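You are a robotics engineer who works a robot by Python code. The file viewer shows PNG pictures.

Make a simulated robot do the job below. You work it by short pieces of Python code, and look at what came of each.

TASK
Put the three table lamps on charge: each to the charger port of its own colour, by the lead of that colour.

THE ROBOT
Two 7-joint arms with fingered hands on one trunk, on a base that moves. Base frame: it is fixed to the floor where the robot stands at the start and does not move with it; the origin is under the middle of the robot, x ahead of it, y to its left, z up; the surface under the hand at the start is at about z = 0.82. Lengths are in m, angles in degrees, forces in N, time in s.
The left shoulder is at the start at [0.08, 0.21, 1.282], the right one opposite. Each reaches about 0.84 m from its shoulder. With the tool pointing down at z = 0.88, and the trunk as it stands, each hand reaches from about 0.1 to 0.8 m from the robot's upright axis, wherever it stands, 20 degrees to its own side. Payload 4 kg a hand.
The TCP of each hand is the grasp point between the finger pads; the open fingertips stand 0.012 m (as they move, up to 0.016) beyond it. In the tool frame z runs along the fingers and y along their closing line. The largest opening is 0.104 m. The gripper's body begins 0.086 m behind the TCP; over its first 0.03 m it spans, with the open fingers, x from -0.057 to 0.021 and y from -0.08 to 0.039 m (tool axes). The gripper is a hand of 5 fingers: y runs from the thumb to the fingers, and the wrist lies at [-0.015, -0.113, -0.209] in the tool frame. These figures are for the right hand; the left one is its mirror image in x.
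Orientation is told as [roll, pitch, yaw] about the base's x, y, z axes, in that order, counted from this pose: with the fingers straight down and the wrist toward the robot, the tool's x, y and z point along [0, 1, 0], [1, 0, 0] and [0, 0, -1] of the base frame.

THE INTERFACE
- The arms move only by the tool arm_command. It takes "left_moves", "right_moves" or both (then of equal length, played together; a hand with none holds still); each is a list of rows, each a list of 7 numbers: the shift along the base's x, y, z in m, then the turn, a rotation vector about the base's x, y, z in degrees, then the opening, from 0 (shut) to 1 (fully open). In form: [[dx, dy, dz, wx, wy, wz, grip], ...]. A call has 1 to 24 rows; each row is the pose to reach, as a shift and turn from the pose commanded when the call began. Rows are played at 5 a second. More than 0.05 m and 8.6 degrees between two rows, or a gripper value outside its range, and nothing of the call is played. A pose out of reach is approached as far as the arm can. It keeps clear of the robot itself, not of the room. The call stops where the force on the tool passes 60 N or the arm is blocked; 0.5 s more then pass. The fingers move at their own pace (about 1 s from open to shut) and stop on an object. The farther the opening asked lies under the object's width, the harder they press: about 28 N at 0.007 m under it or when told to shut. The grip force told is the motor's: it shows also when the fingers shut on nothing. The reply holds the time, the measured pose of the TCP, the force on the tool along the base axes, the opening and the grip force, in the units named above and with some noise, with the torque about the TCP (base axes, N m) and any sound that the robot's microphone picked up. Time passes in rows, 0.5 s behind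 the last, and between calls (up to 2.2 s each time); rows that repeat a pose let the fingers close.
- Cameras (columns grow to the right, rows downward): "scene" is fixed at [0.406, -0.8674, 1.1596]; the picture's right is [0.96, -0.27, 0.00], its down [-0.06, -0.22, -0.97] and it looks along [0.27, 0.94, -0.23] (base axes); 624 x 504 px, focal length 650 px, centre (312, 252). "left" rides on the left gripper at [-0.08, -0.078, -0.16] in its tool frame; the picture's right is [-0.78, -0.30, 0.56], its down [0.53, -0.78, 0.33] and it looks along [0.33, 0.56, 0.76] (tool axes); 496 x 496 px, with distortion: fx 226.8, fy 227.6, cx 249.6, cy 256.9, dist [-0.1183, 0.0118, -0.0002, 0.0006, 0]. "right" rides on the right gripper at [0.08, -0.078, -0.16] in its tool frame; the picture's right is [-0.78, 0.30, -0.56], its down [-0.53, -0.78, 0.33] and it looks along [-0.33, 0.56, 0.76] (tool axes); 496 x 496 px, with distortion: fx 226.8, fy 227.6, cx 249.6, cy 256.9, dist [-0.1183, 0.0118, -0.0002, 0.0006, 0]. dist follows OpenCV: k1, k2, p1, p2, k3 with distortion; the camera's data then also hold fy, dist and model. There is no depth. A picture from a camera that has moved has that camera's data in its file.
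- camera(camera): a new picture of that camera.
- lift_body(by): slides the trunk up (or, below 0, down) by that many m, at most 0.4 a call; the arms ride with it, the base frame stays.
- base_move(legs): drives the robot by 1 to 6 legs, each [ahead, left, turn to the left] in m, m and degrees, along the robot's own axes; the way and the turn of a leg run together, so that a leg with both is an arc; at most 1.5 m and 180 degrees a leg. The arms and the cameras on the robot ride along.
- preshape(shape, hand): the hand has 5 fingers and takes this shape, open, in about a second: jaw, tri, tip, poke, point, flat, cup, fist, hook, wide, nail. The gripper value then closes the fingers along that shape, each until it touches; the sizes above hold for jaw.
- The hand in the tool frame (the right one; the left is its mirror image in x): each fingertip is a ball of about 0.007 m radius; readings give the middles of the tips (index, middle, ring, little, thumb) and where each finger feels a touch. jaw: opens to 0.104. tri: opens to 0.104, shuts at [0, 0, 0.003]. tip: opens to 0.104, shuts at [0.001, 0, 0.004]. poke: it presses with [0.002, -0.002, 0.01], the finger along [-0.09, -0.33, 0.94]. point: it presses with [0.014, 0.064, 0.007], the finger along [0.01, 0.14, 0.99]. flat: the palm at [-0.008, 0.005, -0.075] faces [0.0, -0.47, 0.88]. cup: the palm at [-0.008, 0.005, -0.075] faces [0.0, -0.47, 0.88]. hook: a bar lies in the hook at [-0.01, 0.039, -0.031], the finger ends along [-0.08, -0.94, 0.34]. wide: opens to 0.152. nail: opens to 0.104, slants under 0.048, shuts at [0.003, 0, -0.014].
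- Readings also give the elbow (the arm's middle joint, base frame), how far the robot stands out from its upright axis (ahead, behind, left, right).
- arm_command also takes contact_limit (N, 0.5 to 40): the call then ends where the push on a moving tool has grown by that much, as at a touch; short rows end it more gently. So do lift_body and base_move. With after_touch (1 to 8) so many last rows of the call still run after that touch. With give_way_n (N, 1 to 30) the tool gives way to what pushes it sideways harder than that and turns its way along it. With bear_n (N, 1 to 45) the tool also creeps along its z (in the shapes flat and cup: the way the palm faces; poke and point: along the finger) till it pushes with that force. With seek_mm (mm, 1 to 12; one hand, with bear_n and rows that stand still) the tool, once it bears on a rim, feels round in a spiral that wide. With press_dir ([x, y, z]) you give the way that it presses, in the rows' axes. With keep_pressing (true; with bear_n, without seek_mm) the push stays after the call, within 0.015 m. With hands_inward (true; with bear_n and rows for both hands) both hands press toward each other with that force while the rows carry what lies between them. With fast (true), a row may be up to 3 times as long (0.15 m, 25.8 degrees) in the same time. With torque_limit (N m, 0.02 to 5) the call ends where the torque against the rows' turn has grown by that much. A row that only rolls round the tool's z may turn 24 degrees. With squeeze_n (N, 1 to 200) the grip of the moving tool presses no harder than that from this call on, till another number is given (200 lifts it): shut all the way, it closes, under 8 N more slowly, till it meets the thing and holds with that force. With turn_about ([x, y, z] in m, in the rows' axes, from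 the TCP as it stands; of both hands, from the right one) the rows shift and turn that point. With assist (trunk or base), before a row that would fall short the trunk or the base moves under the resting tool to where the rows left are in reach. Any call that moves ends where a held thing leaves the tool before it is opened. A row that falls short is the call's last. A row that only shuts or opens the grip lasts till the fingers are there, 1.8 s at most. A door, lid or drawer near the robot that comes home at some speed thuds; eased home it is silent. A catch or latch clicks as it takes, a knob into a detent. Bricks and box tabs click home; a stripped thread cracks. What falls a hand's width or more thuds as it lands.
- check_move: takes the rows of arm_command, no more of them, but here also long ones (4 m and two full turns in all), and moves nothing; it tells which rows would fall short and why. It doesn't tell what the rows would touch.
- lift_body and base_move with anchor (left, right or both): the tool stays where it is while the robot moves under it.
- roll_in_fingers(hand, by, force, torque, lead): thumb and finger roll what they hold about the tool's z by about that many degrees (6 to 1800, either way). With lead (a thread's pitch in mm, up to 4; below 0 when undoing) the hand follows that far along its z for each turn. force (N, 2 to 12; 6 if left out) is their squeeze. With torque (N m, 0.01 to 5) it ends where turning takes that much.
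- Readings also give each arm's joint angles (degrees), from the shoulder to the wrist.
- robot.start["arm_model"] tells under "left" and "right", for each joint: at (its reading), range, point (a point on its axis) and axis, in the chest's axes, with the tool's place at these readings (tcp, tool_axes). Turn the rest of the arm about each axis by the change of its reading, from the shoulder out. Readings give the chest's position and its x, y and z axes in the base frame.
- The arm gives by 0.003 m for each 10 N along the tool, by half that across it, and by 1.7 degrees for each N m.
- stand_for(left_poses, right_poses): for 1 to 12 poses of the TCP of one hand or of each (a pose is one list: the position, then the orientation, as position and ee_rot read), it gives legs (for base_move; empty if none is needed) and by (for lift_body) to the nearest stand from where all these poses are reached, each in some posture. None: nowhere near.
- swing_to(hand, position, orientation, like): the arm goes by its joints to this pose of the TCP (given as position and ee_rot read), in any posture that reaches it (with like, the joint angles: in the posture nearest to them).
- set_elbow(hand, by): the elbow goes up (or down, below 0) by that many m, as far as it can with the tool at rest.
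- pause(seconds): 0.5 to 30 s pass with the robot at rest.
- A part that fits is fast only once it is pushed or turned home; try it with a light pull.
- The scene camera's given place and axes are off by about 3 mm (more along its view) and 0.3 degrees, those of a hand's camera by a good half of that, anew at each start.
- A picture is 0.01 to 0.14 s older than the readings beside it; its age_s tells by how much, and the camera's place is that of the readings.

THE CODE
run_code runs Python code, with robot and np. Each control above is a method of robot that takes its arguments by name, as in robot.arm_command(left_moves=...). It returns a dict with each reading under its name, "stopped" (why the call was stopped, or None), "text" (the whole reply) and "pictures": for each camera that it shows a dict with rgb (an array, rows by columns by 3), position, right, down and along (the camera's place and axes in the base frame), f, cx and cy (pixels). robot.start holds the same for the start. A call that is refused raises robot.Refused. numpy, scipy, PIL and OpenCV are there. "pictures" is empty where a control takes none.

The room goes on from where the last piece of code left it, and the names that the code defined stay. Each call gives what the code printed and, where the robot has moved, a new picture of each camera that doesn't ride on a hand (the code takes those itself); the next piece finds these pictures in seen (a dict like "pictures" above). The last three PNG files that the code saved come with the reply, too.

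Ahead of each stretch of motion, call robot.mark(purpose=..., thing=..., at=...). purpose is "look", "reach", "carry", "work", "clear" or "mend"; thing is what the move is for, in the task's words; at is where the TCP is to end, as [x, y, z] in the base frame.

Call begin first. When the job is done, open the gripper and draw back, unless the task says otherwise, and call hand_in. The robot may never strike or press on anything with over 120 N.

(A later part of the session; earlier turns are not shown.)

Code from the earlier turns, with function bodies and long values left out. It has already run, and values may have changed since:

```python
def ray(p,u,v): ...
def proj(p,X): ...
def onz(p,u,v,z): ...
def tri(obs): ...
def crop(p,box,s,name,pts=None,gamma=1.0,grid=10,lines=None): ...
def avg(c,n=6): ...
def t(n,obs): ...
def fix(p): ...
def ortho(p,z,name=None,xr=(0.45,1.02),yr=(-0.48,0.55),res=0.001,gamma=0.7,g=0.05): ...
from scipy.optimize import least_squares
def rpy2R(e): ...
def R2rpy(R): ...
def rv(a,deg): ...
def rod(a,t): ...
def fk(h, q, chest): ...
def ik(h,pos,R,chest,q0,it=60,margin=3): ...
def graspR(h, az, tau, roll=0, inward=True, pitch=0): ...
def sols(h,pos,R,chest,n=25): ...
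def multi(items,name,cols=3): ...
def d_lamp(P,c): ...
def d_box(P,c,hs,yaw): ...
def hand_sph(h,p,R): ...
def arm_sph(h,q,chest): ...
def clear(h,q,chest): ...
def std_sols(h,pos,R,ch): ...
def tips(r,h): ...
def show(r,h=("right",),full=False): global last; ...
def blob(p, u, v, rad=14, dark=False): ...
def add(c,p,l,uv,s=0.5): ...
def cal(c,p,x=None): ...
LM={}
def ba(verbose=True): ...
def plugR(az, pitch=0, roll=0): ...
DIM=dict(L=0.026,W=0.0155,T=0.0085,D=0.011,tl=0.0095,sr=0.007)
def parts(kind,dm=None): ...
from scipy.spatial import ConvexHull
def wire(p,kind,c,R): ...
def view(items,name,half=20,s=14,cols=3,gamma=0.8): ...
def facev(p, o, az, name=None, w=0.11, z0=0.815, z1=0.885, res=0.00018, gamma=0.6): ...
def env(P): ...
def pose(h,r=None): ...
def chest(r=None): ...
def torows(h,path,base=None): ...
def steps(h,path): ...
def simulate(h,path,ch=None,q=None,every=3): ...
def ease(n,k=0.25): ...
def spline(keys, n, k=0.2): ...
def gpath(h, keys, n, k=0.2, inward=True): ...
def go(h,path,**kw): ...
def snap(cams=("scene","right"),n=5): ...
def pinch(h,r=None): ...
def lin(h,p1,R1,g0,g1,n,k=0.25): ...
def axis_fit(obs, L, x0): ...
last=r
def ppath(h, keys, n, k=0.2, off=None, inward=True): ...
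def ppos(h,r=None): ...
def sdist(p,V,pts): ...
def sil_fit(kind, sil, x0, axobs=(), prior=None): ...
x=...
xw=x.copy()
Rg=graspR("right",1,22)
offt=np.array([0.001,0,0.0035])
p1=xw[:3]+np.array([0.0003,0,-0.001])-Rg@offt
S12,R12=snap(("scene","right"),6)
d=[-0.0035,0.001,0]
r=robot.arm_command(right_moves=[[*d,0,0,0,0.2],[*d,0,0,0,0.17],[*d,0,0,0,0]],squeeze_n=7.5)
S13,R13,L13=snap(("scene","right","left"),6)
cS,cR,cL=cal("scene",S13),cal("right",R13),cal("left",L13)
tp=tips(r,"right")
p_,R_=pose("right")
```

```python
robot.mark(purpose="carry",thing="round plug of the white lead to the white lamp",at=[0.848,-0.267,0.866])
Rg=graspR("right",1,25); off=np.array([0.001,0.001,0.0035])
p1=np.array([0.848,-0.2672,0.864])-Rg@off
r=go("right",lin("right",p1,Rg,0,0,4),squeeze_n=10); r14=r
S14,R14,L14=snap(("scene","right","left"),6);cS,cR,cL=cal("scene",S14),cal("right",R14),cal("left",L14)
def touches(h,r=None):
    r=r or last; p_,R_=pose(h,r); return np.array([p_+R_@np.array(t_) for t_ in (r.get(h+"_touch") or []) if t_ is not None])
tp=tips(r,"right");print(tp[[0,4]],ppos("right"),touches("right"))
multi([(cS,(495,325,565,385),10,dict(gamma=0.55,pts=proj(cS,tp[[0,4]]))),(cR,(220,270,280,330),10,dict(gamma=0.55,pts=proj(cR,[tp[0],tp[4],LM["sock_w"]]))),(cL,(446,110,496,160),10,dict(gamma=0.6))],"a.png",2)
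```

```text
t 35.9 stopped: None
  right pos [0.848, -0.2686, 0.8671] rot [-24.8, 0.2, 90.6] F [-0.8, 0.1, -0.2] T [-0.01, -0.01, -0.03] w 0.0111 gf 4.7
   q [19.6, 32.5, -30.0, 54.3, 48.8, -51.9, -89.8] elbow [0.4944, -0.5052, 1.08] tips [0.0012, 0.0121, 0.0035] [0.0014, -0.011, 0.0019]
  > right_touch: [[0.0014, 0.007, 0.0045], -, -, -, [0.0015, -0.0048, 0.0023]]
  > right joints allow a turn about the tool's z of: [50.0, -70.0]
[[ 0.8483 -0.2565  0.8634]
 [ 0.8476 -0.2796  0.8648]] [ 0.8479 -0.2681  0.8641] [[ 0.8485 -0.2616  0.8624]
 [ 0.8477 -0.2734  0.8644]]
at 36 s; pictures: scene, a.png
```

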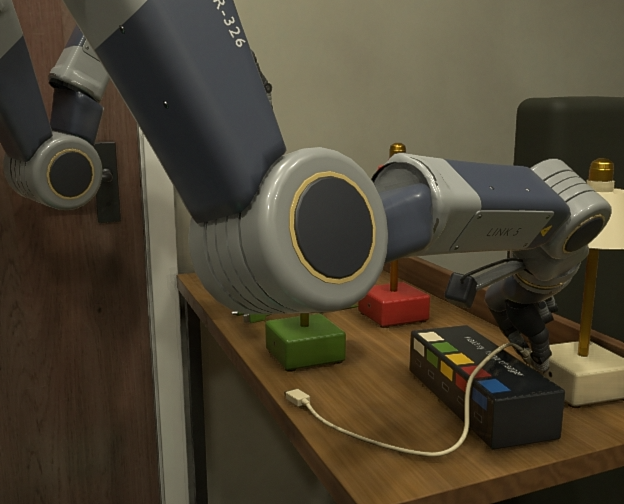

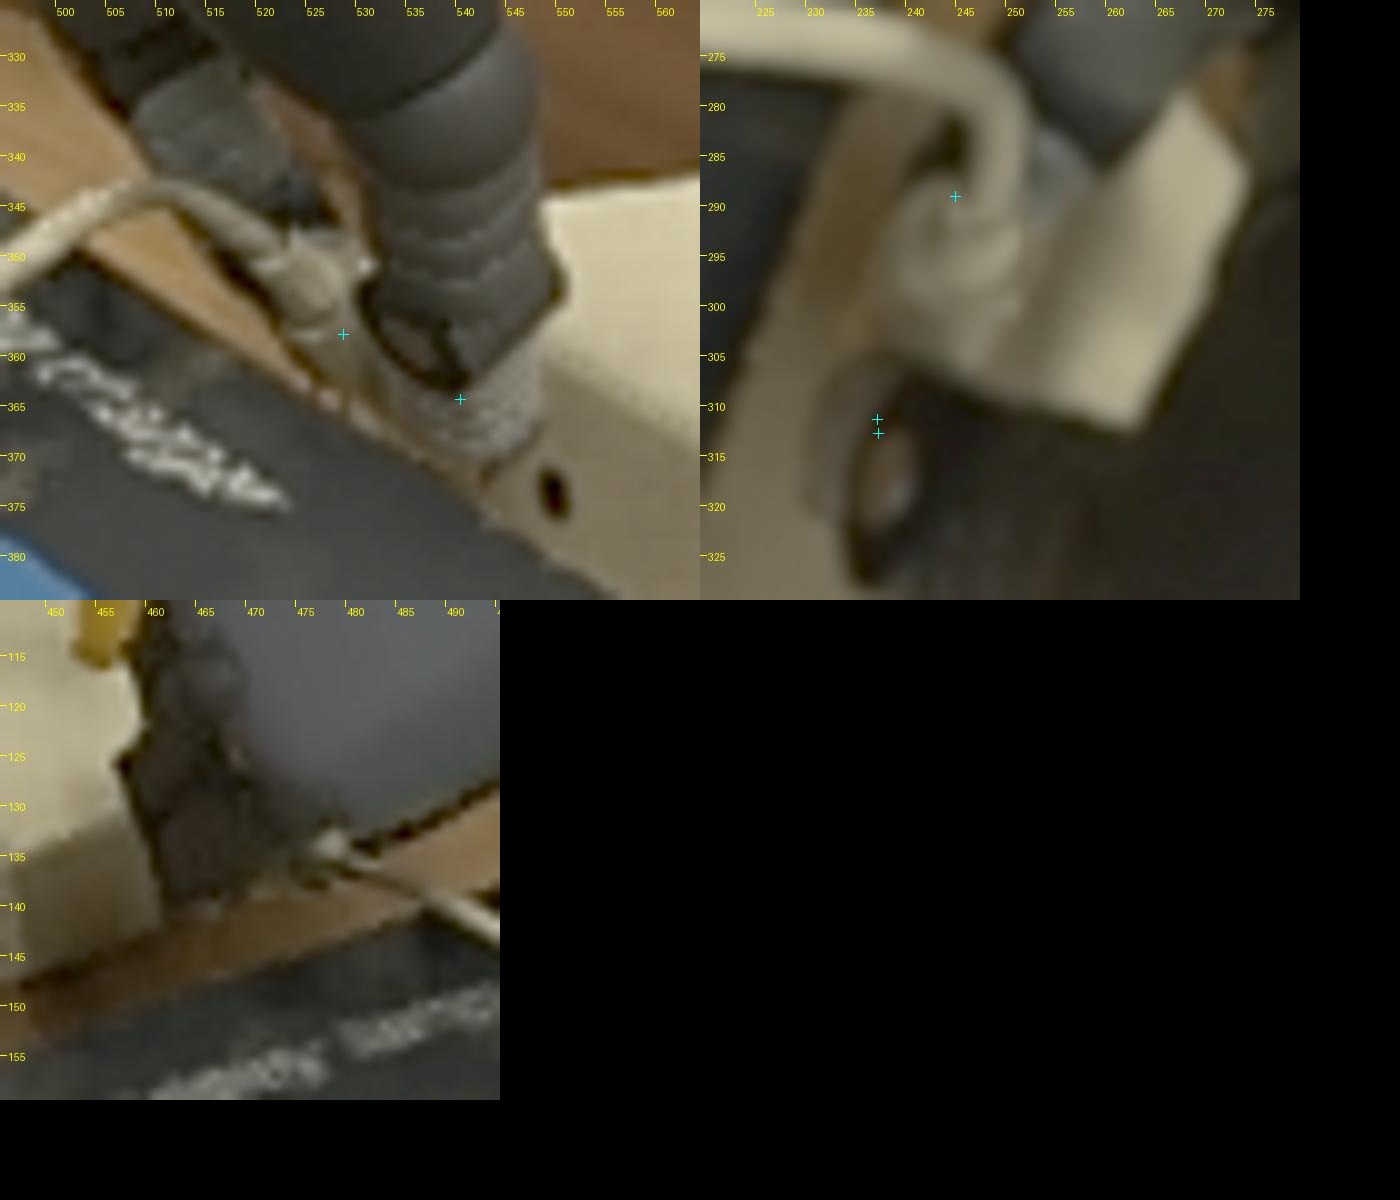

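```python
def fit_held(kind,sil,x0,axobs=(),tc=None,tsd=0.001):
    PV=parts(kind); x0=np.array(x0,float)
    def res(x):
        R=plugR(*x[3:]); out=[sdist(p,x[:3]+PV[k]@R.T,pts) for p,k,pts in sil]
        out+=[0.7*(proj(p,x[:3]+R[:,0]*s)[0]-[u,v]) for p,s,u,v in axobs]
        if tc is not None: out.append(0.5*((tc-x[:3])@R)[1:]/tsd)
        out.append((x-x0)/np.array([0.02]*3+[60]*(len(x0)-3)))
        return np.concatenate(out)
    s=least_squares(res,x0,x_scale=[.001]*3+[2]*(len(x0)-3)); cov=np.linalg.inv(s.jac.T@s.jac)*0.25
    R=plugR(*s.x[3:]); print("fit",s.x,"res",np.abs(s.fun).max().round(2),"sd",np.sqrt(np.diag(cov)),"tip",s.x[:3]+R[:,0]*(DIM["L"]/2+DIM["tl"]), "" if tc is None else ("pinch in plug",((tc-s.x[:3])@R*1000).round(1)))
    return s.x
tc=touches("right").mean(0)
x=fit_held("round",[(cS,0,[(522,357.5),(524,347.8),(528,347.5),(531.5,350.5),(527,362),(531,365.5)]),(cR,0,[(242,287.3),(238.3,292),(237,297),(251.8,298)])],[0.848,-0.268,0.864,0,-40],[(cR,-0.02,248,292),(cS,-0.02,522.5,350)],tc)
view([(p,x[:3],wire(p,"round",x[:3],plugR(x[3],x[4]))) for p in (cS,cR)]+[(p,x[:3],None) for p in (cS,cR)],"b.png",half=22,s=14,cols=2,gamma=0.5)
```

```text
fit [  0.8421  -0.2684   0.8695  12.9543 -42.2521] res 1.45 sd [0.0008 0.0008 0.0007 2.8316 1.1129] tip [ 0.8584 -0.2646  0.8543] ('pinch in plug', array([ 8.5, -0.5, -0.5]))
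at 36 s; pictures: b.png
```

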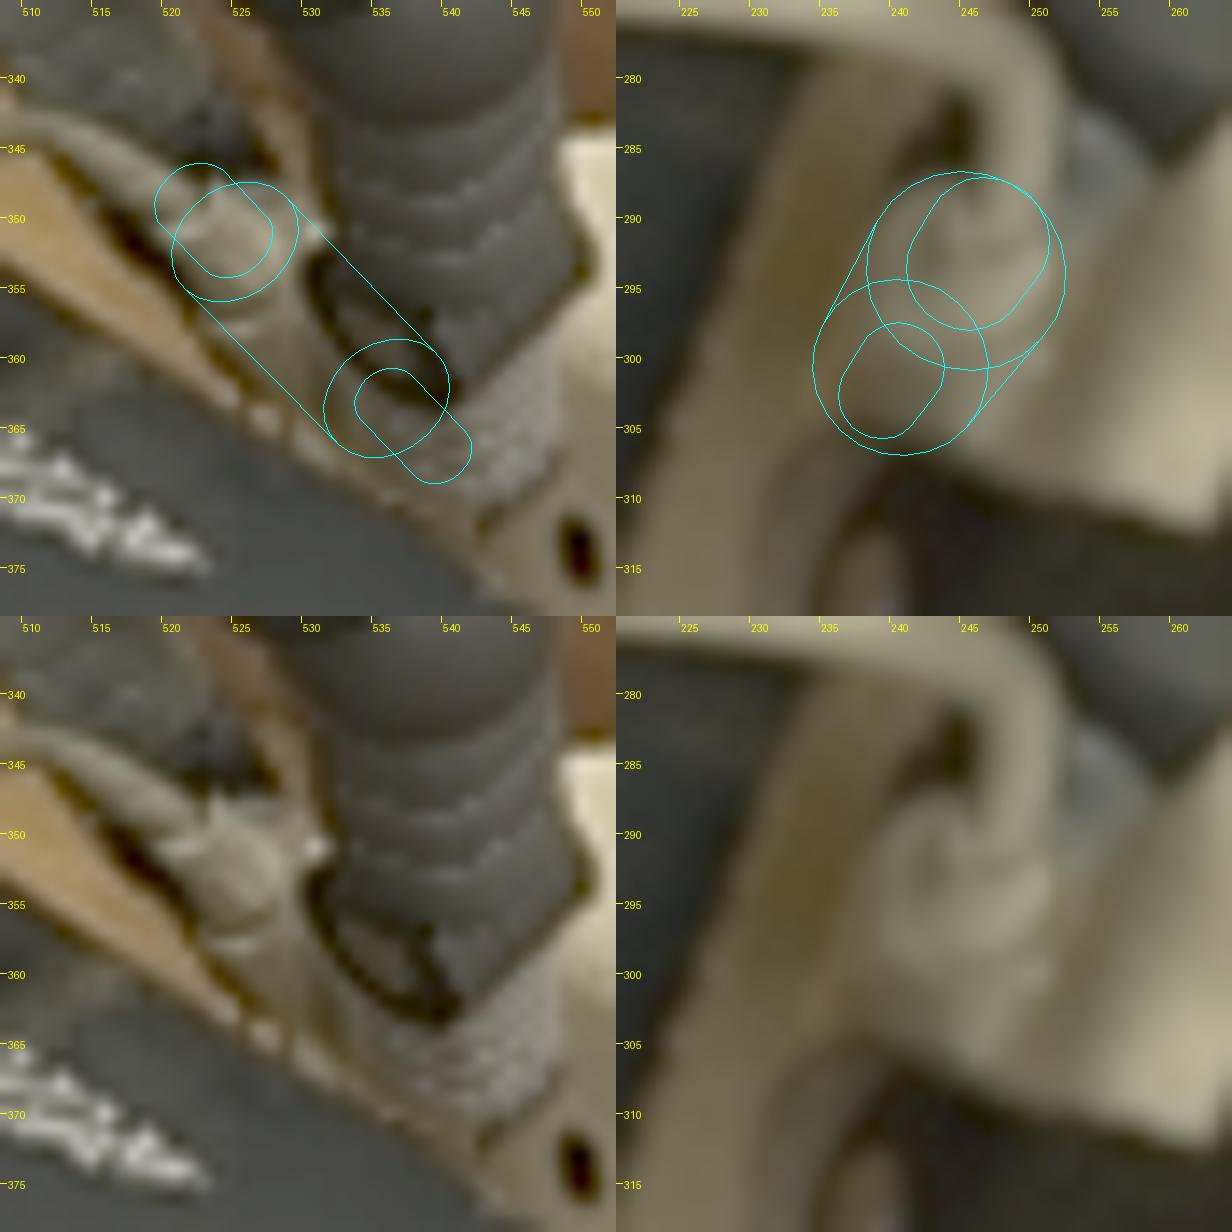

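```python
rear,e=tri([(cS,526.6,352.8),(cR,245.3,294.5)]);print(rear,e)
sl,e=tri([(cS,522.5,349.8),(cR,248.5,292)]);print(sl,e)
for a_ in (tc-rear,tc-sl,ppos("right")-rear):
    print(np.linalg.norm(a_),np.degrees(np.arctan2(a_[1],a_[0])),np.degrees(np.arcsin(a_[2]/np.linalg.norm(a_))))
x=fit_held("round",[],[0.848,-0.268,0.864,0,-40],[(cR,-0.02,248.5,292),(cS,-0.02,522.5,349.8),(cS,-0.013,526.6,352.8),(cR,-0.013,245.3,294.5)],tc)
view([(p,x[:3],wire(p,"round",x[:3],plugR(x[3],x[4]))) for p in (cS,cR)],"b.png",half=22,s=14,cols=2,gamma=0.5)
```

```text
[ 0.8352 -0.2697  0.8764] [0.1, 0.1]
[ 0.8299 -0.2702  0.8815] [0.9, 0.9]
0.018438642512714088 9.766693844923841 -44.625529680465384
0.02583780519280593 8.438376814680712 -44.44024865480592
0.017784504517654294 7.474889276637203 -43.545652626928394
fit [  0.8443  -0.2683   0.8671   7.478  -45.5237] res 0.66 sd [0.0011 0.0008 0.001  4.0405 2.4825] tip [ 0.86   -0.2662  0.851 ] ('pinch in plug', array([5.3, 0.2, 0.1]))
at 36 s; pictures: b.png
```

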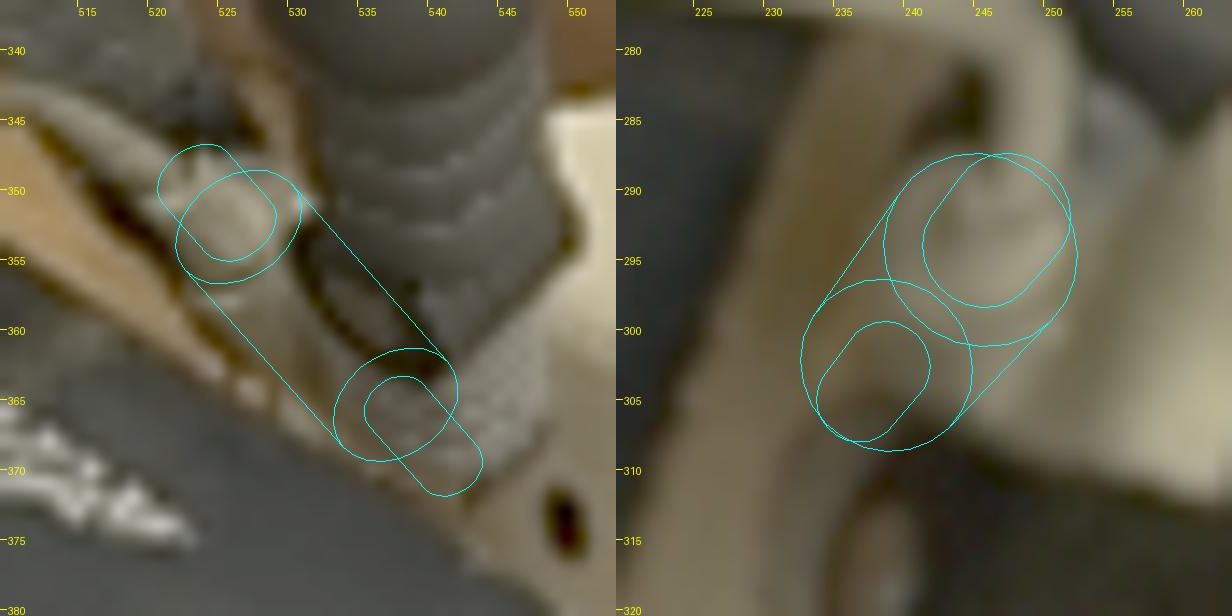

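```python
robot.mark(purpose="work",thing="round plug of the white lead into the white lamp",at=[0.86,-0.267,0.848])
rows=[[0.002,0,-0.002,0,0,0,0],[0.004,0,-0.003,0,0,0,0],[0.006,0,-0.003,0,0,0,0],[0.0075,0,-0.003,0,0,0,0],[0.009,0,-0.003,0,0,0,0]]
r=robot.arm_command(right_moves=rows,contact_limit=1.8,squeeze_n=16); show(r)
def look_w(name="a.png"):
    global cS,cR,tc
    S,R=snap(("scene","right"),6);cS,cR=cal("scene",S),cal("right",R)
    tp=tips(last,"right");tcs=touches("right");print("tips",tp[[0,4]],"touch",tcs); tc=tcs.mean(0) if len(tcs) else ppos("right")
    multi([(cS,(505,335,565,390),12,dict(gamma=0.5,pts=proj(cS,tp[[0,4]]))),(cR,(218,272,278,327),12,dict(gamma=0.5,pts=proj(cR,[tp[0],tp[4],LM["sock_w"]])))],name,2)
look_w()
```

```text
t 37.5 stopped: None
  right pos [0.8552, -0.2692, 0.8644] rot [-24.8, 0.2, 90.7] F [-0.9, 0.0, 0.1] T [0.01, 0.01, 0.01] w 0.009 gf 7.2
   q [18.8, 34.2, -29.6, 51.2, 50.3, -51.1, -91.4] elbow [0.5021, -0.5018, 1.085] tips [0.0012, 0.0121, 0.0035] [0.0012, -0.0101, 0.0016]
  > right_touch: [[0.0003, 0.0074, 0.004], -, -, -, [0.0007, -0.0045, 0.0026]]
  > right joints allow a turn about the tool's z of: [50.0, -60.0]
tips [[ 0.8554 -0.2571  0.8607]
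 [ 0.8549 -0.2793  0.8625]] touch [[ 0.8565 -0.2618  0.8606]
 [ 0.8557 -0.2737  0.8618]]
at 40 s; pictures: scene, a.png
```

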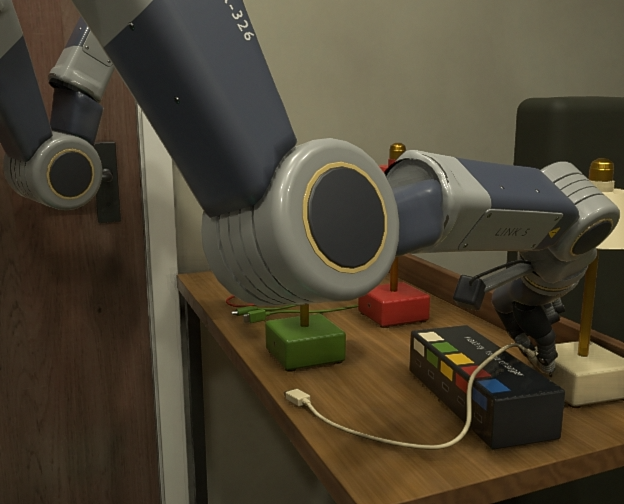

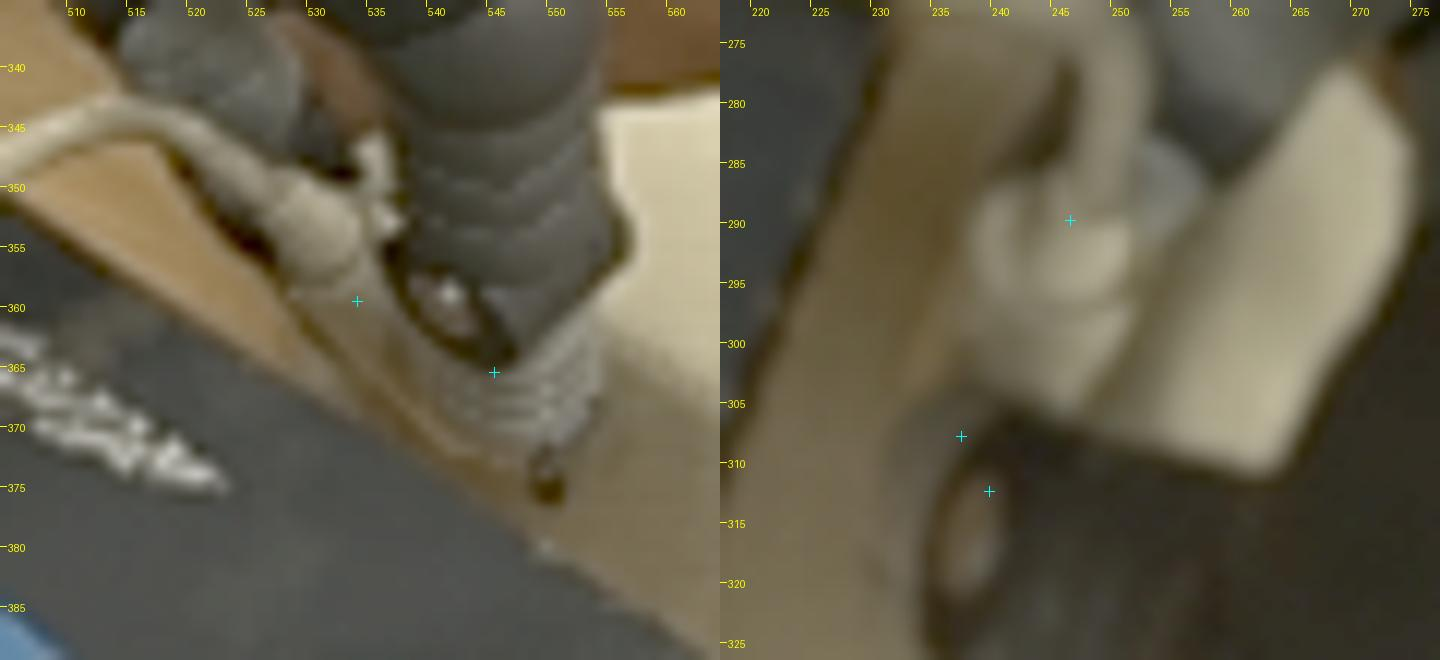

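```python
rows=[[0.0012,0,-0.0015,0,0,0,0],[0.0018,0,-0.003,0,0,0,0],[0.0012,0,-0.0055,0,0,0,0],[0.0003,0,-0.008,0,0,0,0],[0.0003,0,-0.008,0,0,0,0]]
r=robot.arm_command(right_moves=rows,contact_limit=6); show(r); look_w()
```

```text
t 43.3 stopped: stopped in row 5 (right hand): the force on the tool changed by as much as was asked; the commanded pose now lies on the row's line, as far along as the tool got
  right pos [0.8565, -0.2699, 0.8595] rot [-24.9, 0.3, 90.6] F [-2.8, -0.4, -1.2] T [-0.05, 0.01, 0.07] w 0.0059 gf 16.0
   q [18.5, 34.3, -29.4, 49.7, 50.8, -50.1, -92.4] elbow [0.5049, -0.5024, 1.0861] tips [0.0034, -0.0018, -0.0009] [-0.0076, 0.0025, -0.0025]
  > right_touch: [[-0.0022, 0.0105, -0.0141], [-0.0078, 0.0027, -0.0313], -, -, -]
  > right joints allow a turn about the tool's z of: [50.0, -60.0]
  > stopped in row 5 (right hand): the force on the tool changed by as much as was asked; the commanded pose now lies on the row's line, as far along as the tool got
tips [[ 0.8531 -0.2717  0.8589]
 [ 0.8623 -0.2673  0.865 ]] touch [[ 0.8524 -0.2594  0.8732]
 [ 0.8504 -0.2671  0.8912]]
at 46 s; pictures: scene, a.png
```

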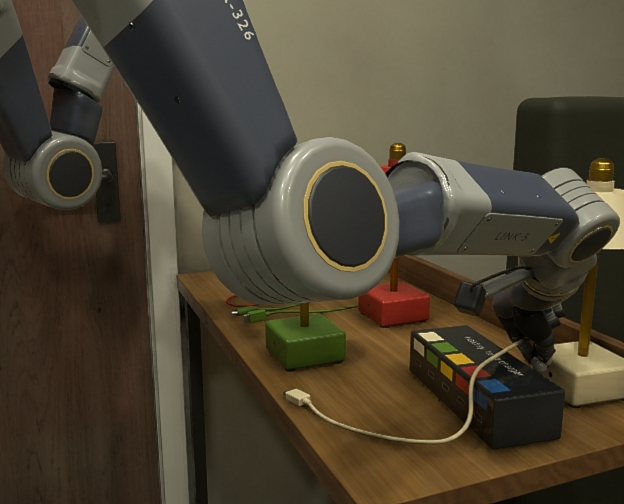

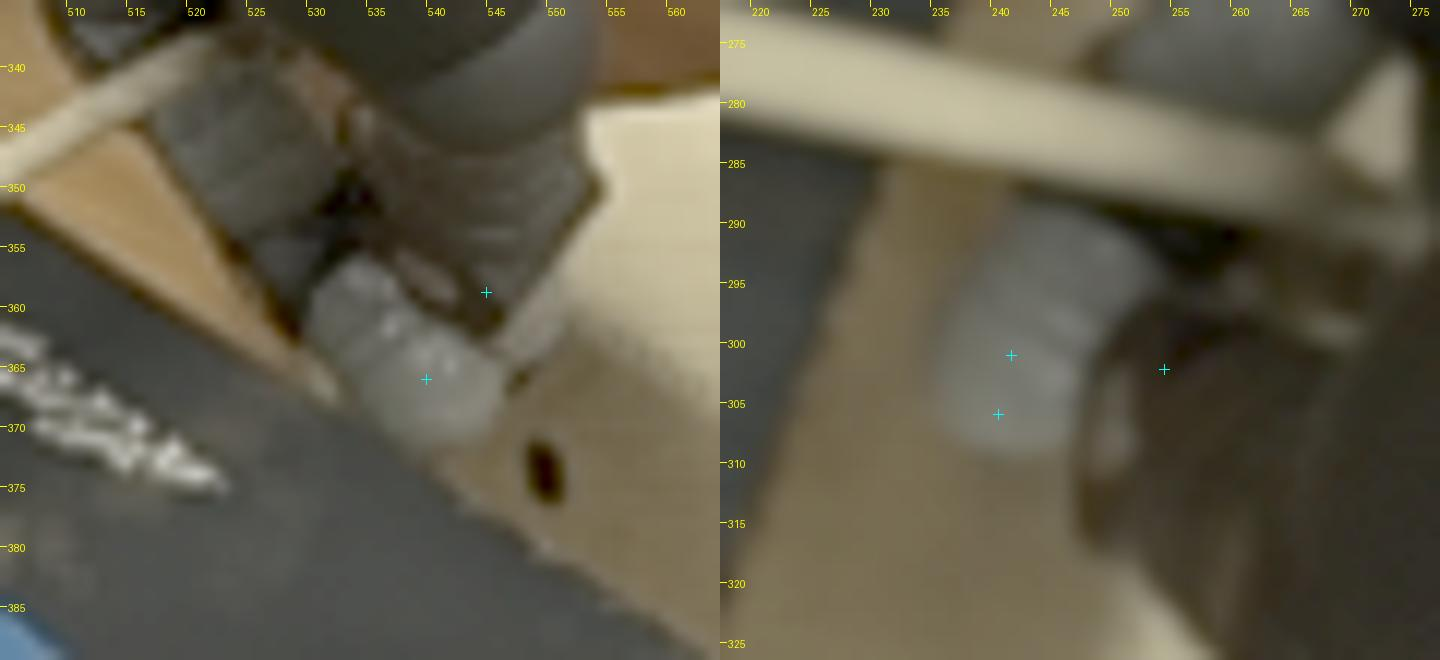

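```python
S15,R15,L15=snap(("scene","right","left"),6);cS,cR,cL=cal("scene",S15),cal("right",R15),cal("left",L15)
print(last["right_fingertips"])
multi([(cS,(485,290,585,390),7,dict(gamma=0.45)),(cR,(210,235,310,335),7,dict(gamma=0.45)),(cL,(426,90,496,160),9,dict(gamma=0.5)),(cS,(275,375,335,425),11,dict(gamma=0.8))],"a.png",2)
```

```text
[[0.0034, -0.0018, -0.0009], [-0.0093, -0.0014, -0.0589], [-0.0252, -0.0049, -0.0649], [-0.036, -0.0055, -0.0695], [-0.0076, 0.0025, -0.0025]]
at 46 s; pictures: a.png
```

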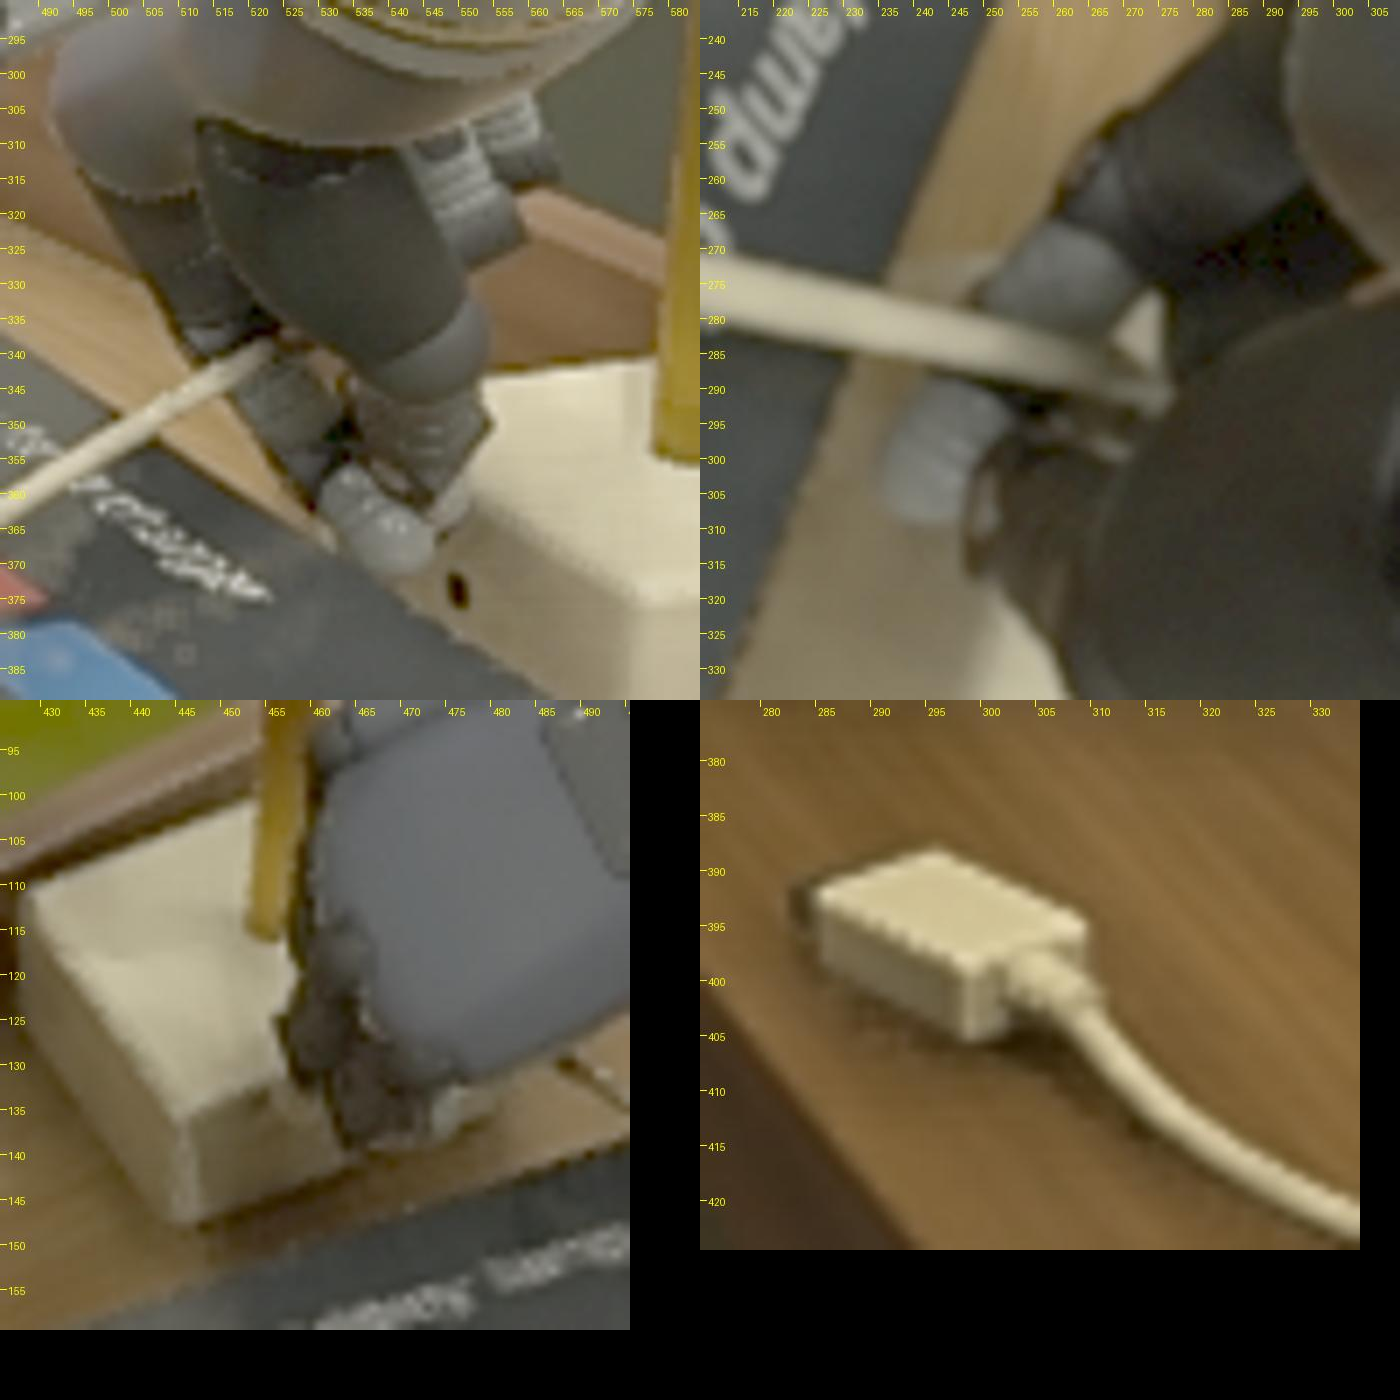

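```python
robot.mark(purpose="mend",thing="round plug of the white lead",at=[0.845,-0.268,0.862])
rows=[[-0.003,0,0.001,0,0,0,0.1],[-0.007,0.001,0.002,0,0,0,0.25],[-0.010,0.002,0.003,0,0,0,0.36],[-0.010,0.002,0.003,0,0,0,0.36]]
r=robot.arm_command(right_moves=rows,squeeze_n=6); show(r)
S16,R16,L16=snap(("scene","right","left"),6);cS,cR,cL=cal("scene",S16),cal("right",R16),cal("left",L16)
multi([(cS,(490,320,570,390),9,dict(gamma=0.5)),(cR,(210,255,290,335),9,dict(gamma=0.5)),(cL,(446,110,496,160),12,dict(gamma=0.5))],"a.png",2)
```

```text
t 47.0 stopped: None
  right pos [0.8475, -0.269, 0.8629] rot [-25.1, 0.1, 90.4] F [0.1, 0.3, 1.1] T [-0.01, 0.01, 0.0] w 0.0375 gf 0.0
   q [19.2, 32.3, -29.8, 53.5, 48.9, -51.0, -90.5] elbow [0.4975, -0.5008, 1.0784] tips [-0.0003, 0.0266, 0.0041] [0.0002, -0.0272, 0.0027]
  > right joints allow a turn about the tool's z of: [50.0, -70.0]
at 47 s; pictures: scene, a.png
```

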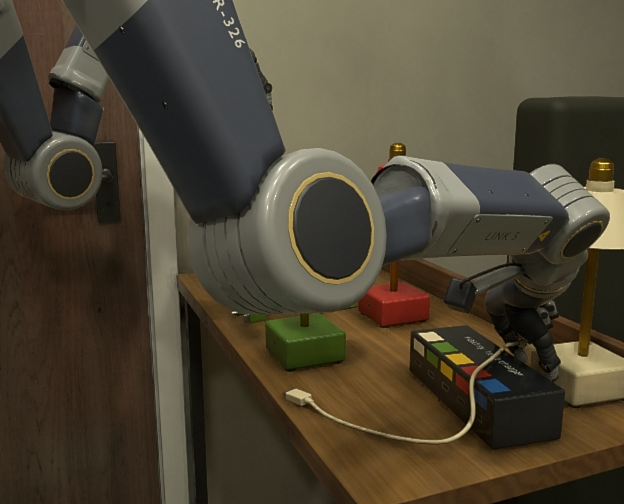

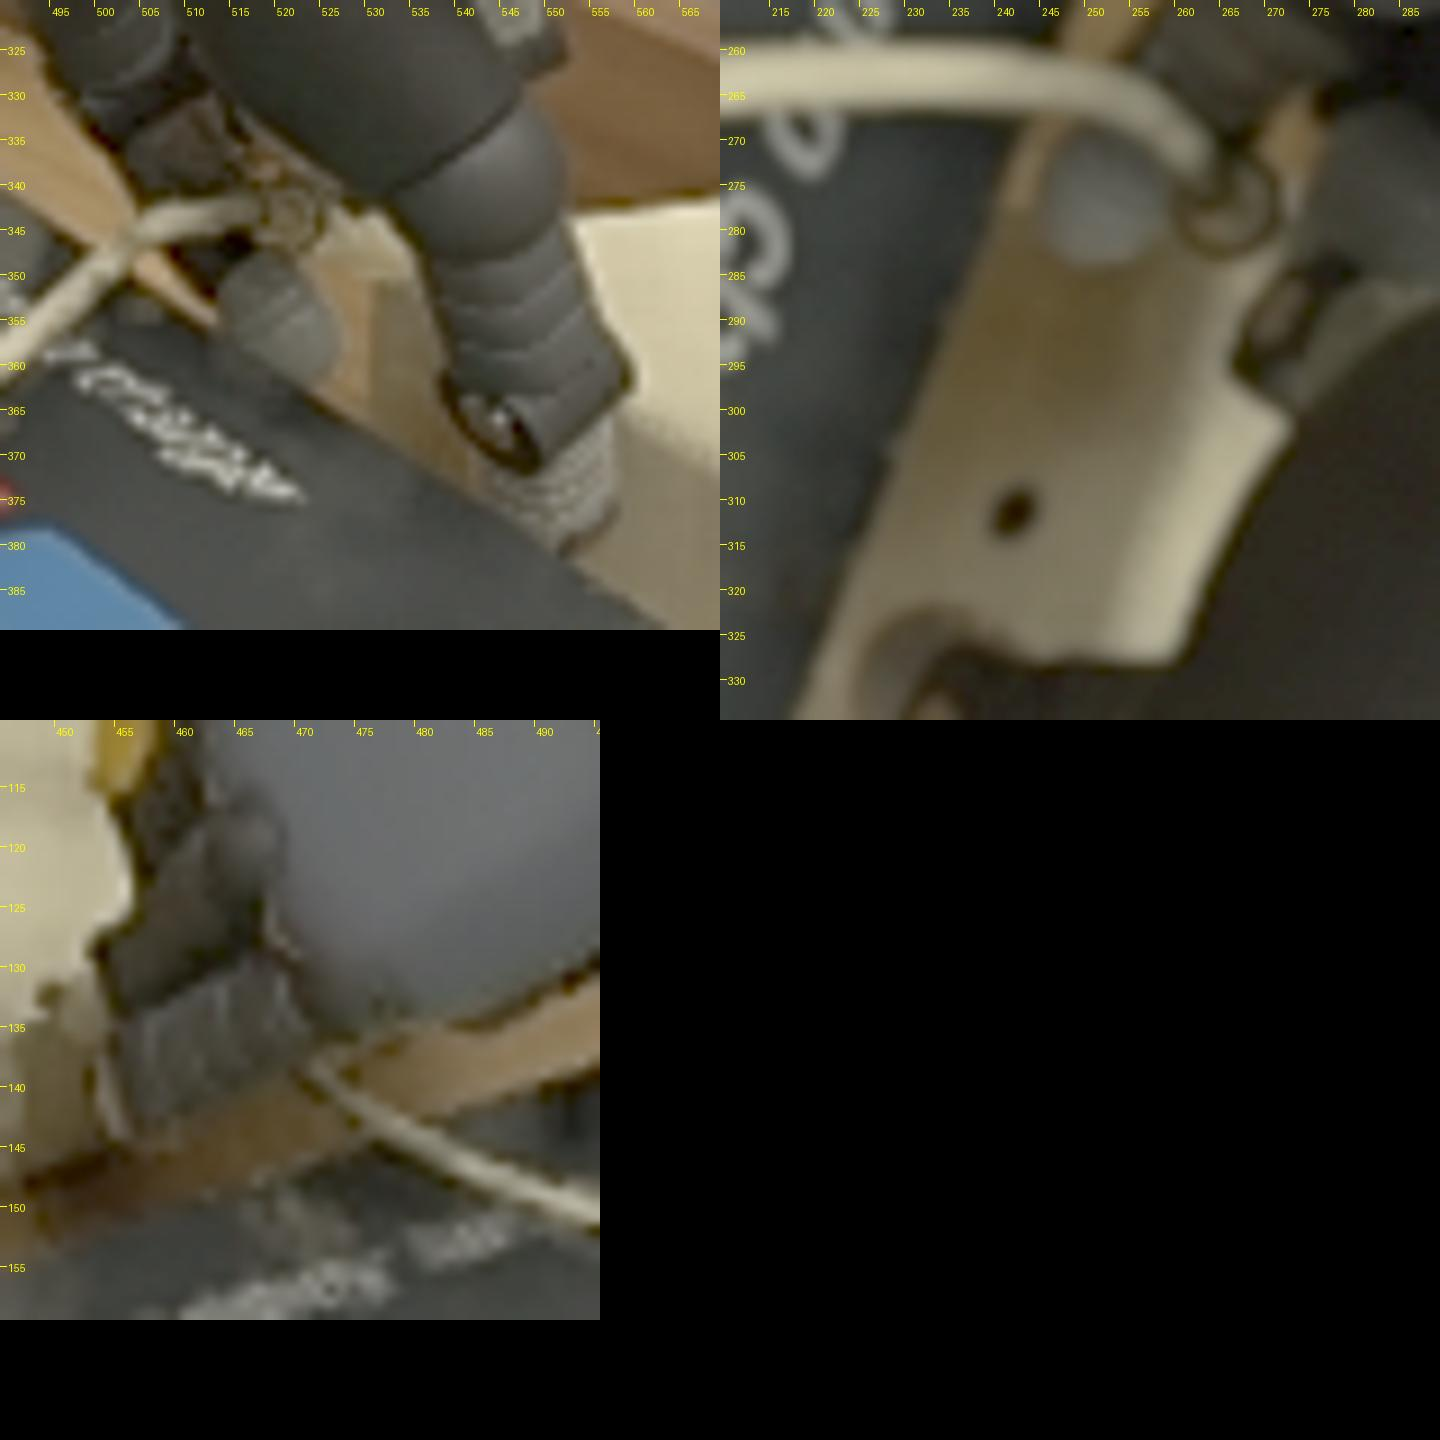

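```python
rear,e=tri([(cS,521.3,343.3),(cR,265.7,277.3)]);print(rear,e)
print(onz(cL,448.5,134,0.8655), tips(last,"right"))
x=fit_held("round",[],[*(rear+[0.01,0.005,-0.005]),30,-25],[(cS,-0.013,521.3,343.3),(cR,-0.013,265.7,277.3),(cL,0.0225,447.5,134),(cL,0.013,451.5,134)])
view([(p,x[:3],wire(p,"round",x[:3],plugR(x[3],x[4]))) for p in (cS,cR,cL)]+[(p,x[:3],None) for p in (cS,cR,cL)],"b.png",half=18,s=13,cols=3,gamma=0.45)
```

```text
[ 0.8438 -0.2455  0.8773] [0.7, 0.7]
[ 0.8696 -0.2292  0.8655] [[ 0.8493 -0.2424  0.8593]
 [ 0.8358 -0.272   0.9087]
 [ 0.8466 -0.2759  0.9258]
 [ 0.8541 -0.2767  0.9345]
 [ 0.8487 -0.2962  0.8604]]
fit [  0.8543  -0.2391   0.8722  30.8089 -21.5122] res 0.44 sd [0.002  0.0006 0.002  6.3213 4.4552] tip [ 0.8723 -0.2284  0.864 ]
at 47 s; pictures: b.png
```

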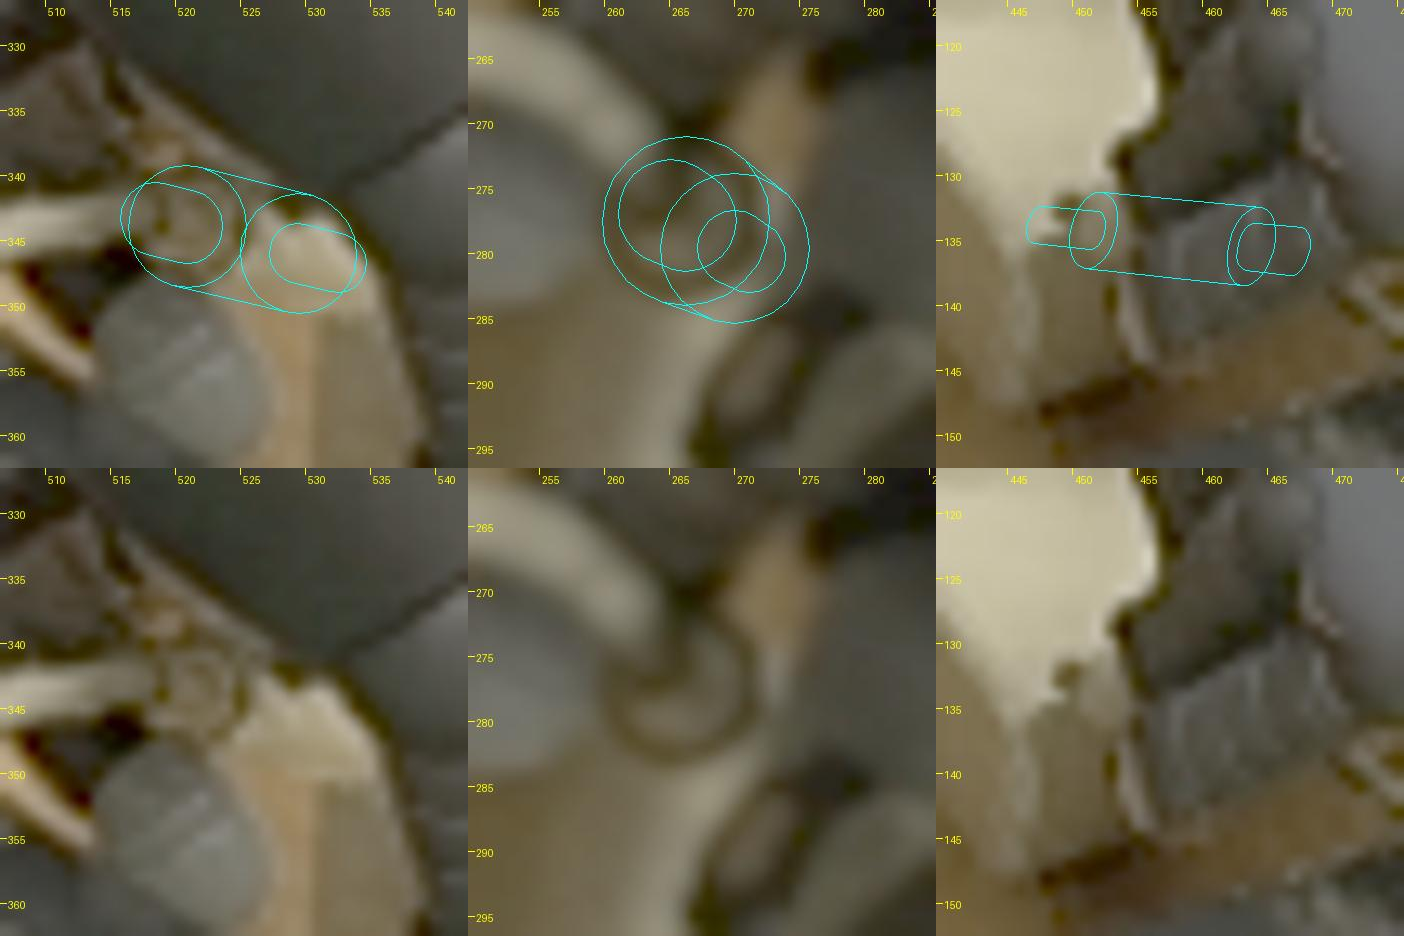

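```python
off=np.array([0.0005,0,0.0035]); p0,R0_=pose("right"); pp=p0+R0_@off
path=ppath("right",[[0,*pp,0.4,25,0,0.36],[0.5,0.849,-0.25,0.864,12,30,0,0.36],[1,0.8545,-0.2385,0.8725,24,37,0,0.26]],7,0.25,off=off)
print(steps("right",path));simulate("right",path,every=2)
r=go("right",path,contact_limit=4)
S17,R17,L17=snap(("scene","right","left"),6);cS,cR,cL=cal("scene",S17),cal("right",R17),cal("left",L17)
tp=tips(r,"right");print(tp[[0,4]])
multi([(cS,(490,315,570,385),9,dict(gamma=0.5,pts=proj(cS,tp[[0,4]]))),(cR,(205,260,285,330),9,dict(gamma=0.5,pts=proj(cR,tp[[0,4]]))),(cL,(436,110,496,160),12,dict(gamma=0.5,pts=proj(cL,tp[[0,4]])))],"a.png",2)
```

```text
[0.0067 4.9743]
0 [ 0.847 -0.266  0.863] True [ 19.  33. -30.  52.  51. -51. -93.] [ 0.5  -0.5   1.08] (0.02, 'charger', 'hand')
2 [ 0.848 -0.253  0.866] True [  18.   35.  -30.   50.   56.  -52. -104.] [ 0.51 -0.5   1.09] (0.018, 'lamp_w', 'hand')
4 [ 0.85  -0.243  0.871] True [  18.   36.  -30.   47.   63.  -54. -117.] [ 0.51 -0.5   1.09] (0.016, 'lamp_w', 'hand')
6 [ 0.853 -0.239  0.876] True [  18.   37.  -29.   44.   67.  -56. -127.] [ 0.52 -0.5   1.09] (0.014, 'lamp_w', 'hand')
worst (0.014, 'lamp_w', 'hand', 5)
t 49.1 stopped: None
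  right pos [0.8537, -0.2372, 0.8752] rot [-37.1, 0.0, 114.0] F [-0.6, -0.1, 0.2] T [0.04, 0.05, -0.01] w 0.0286 gf 0.1
   q [17.8, 36.8, -28.5, 45.1, 66.4, -56.1, -127.0] elbow [0.5171, -0.5002, 1.0935] tips [-0.0003, 0.02, 0.0037] [0.0006, -0.0209, 0.0029]
  > right joints allow a turn about the tool's z of: [80.0, -130.0]
[[ 0.8478 -0.2179  0.8724]
 [ 0.8634 -0.2558  0.8725]]
at 49 s; pictures: scene, a.png
```

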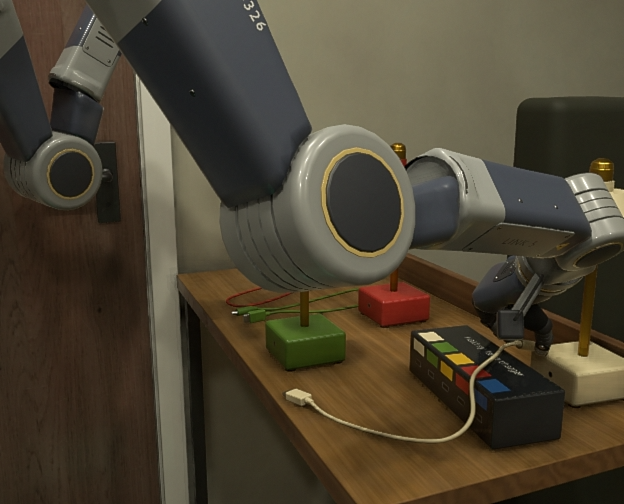

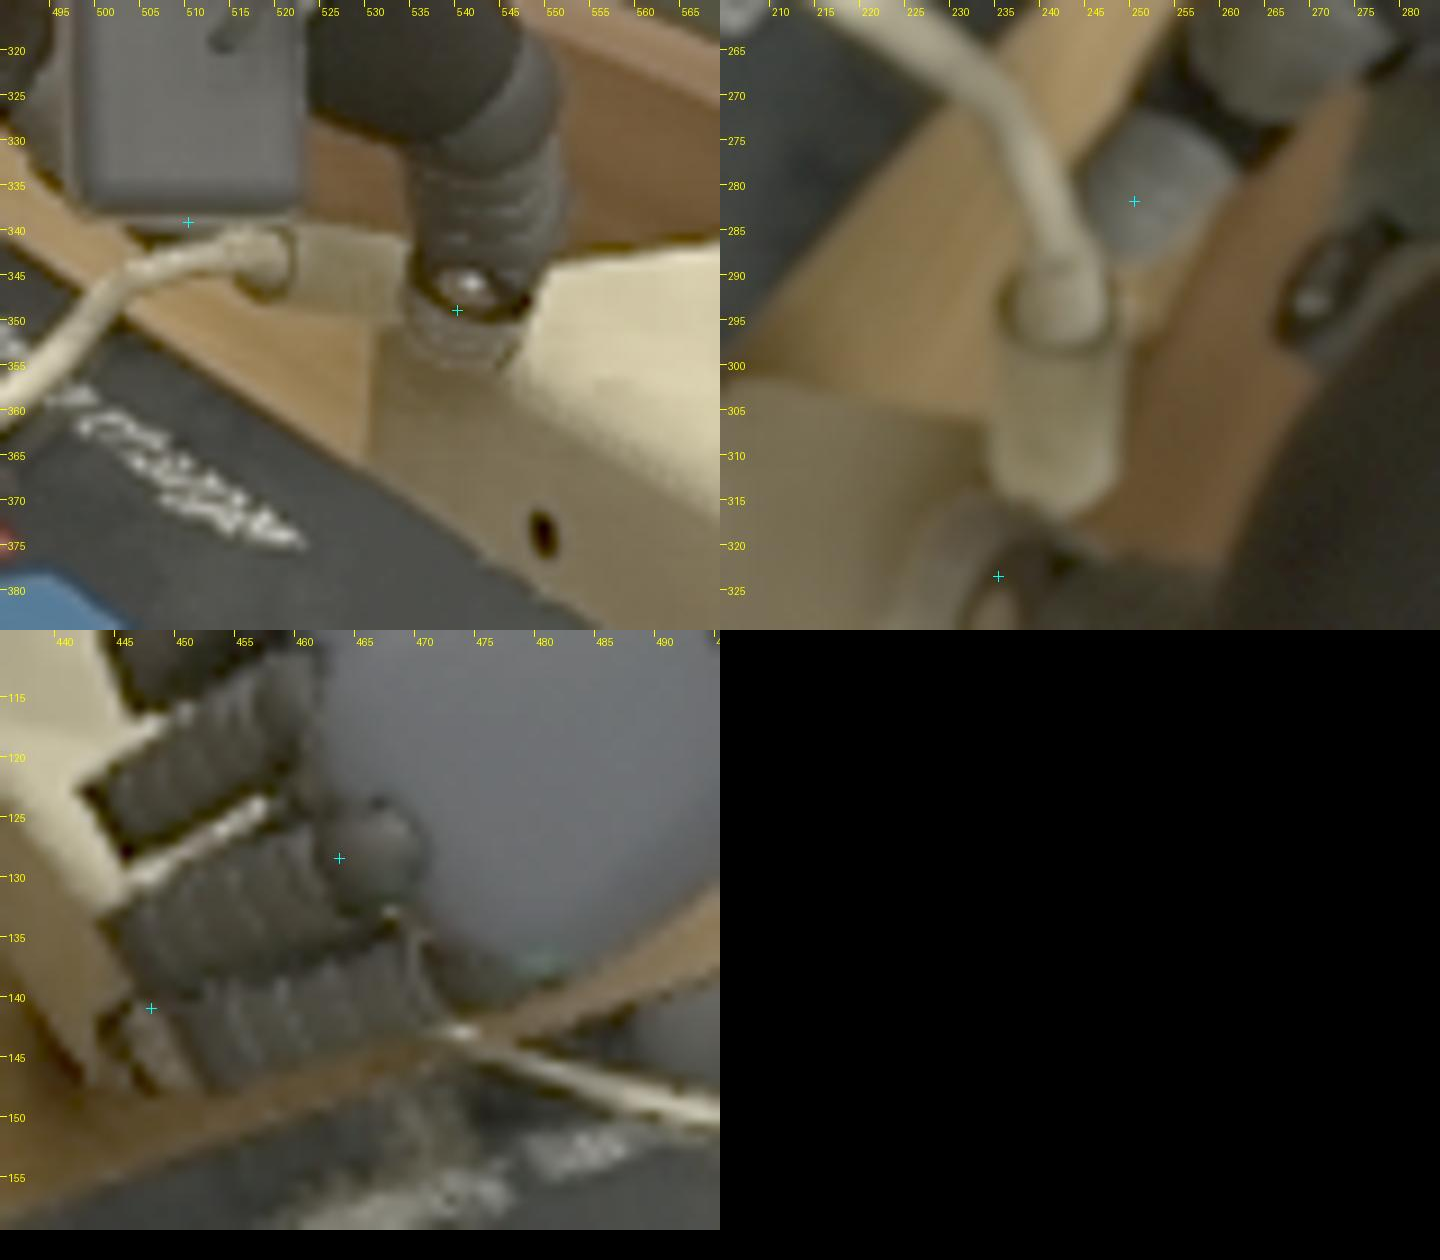

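```python
x=fit_held("round",[(cS,0,[(522,339.5),(533,340.5),(520,349),(533,350.5),(515.5,344)]),(cR,0,[(235.5,296),(234.3,310),(249.3,297),(249,310),(241.5,317),(242,287)])],x,[(cS,-0.013,519.5,344),(cR,-0.013,242.3,293.5)])
view([(p,x[:3],wire(p,"round",x[:3],plugR(x[3],x[4]))) for p in (cS,cR)],"b.png",half=22,s=14,cols=2,gamma=0.5)
print(ppos("right"))
```

```text
fit [  0.853   -0.2419   0.8738  12.9852 -16.2105] res 1.06 sd [0.0019 0.0022 0.0013 2.1457 1.0885] tip [ 0.8741 -0.237   0.8675] 
[ 0.8556 -0.2369  0.8725]
at 49 s; pictures: b.png
```

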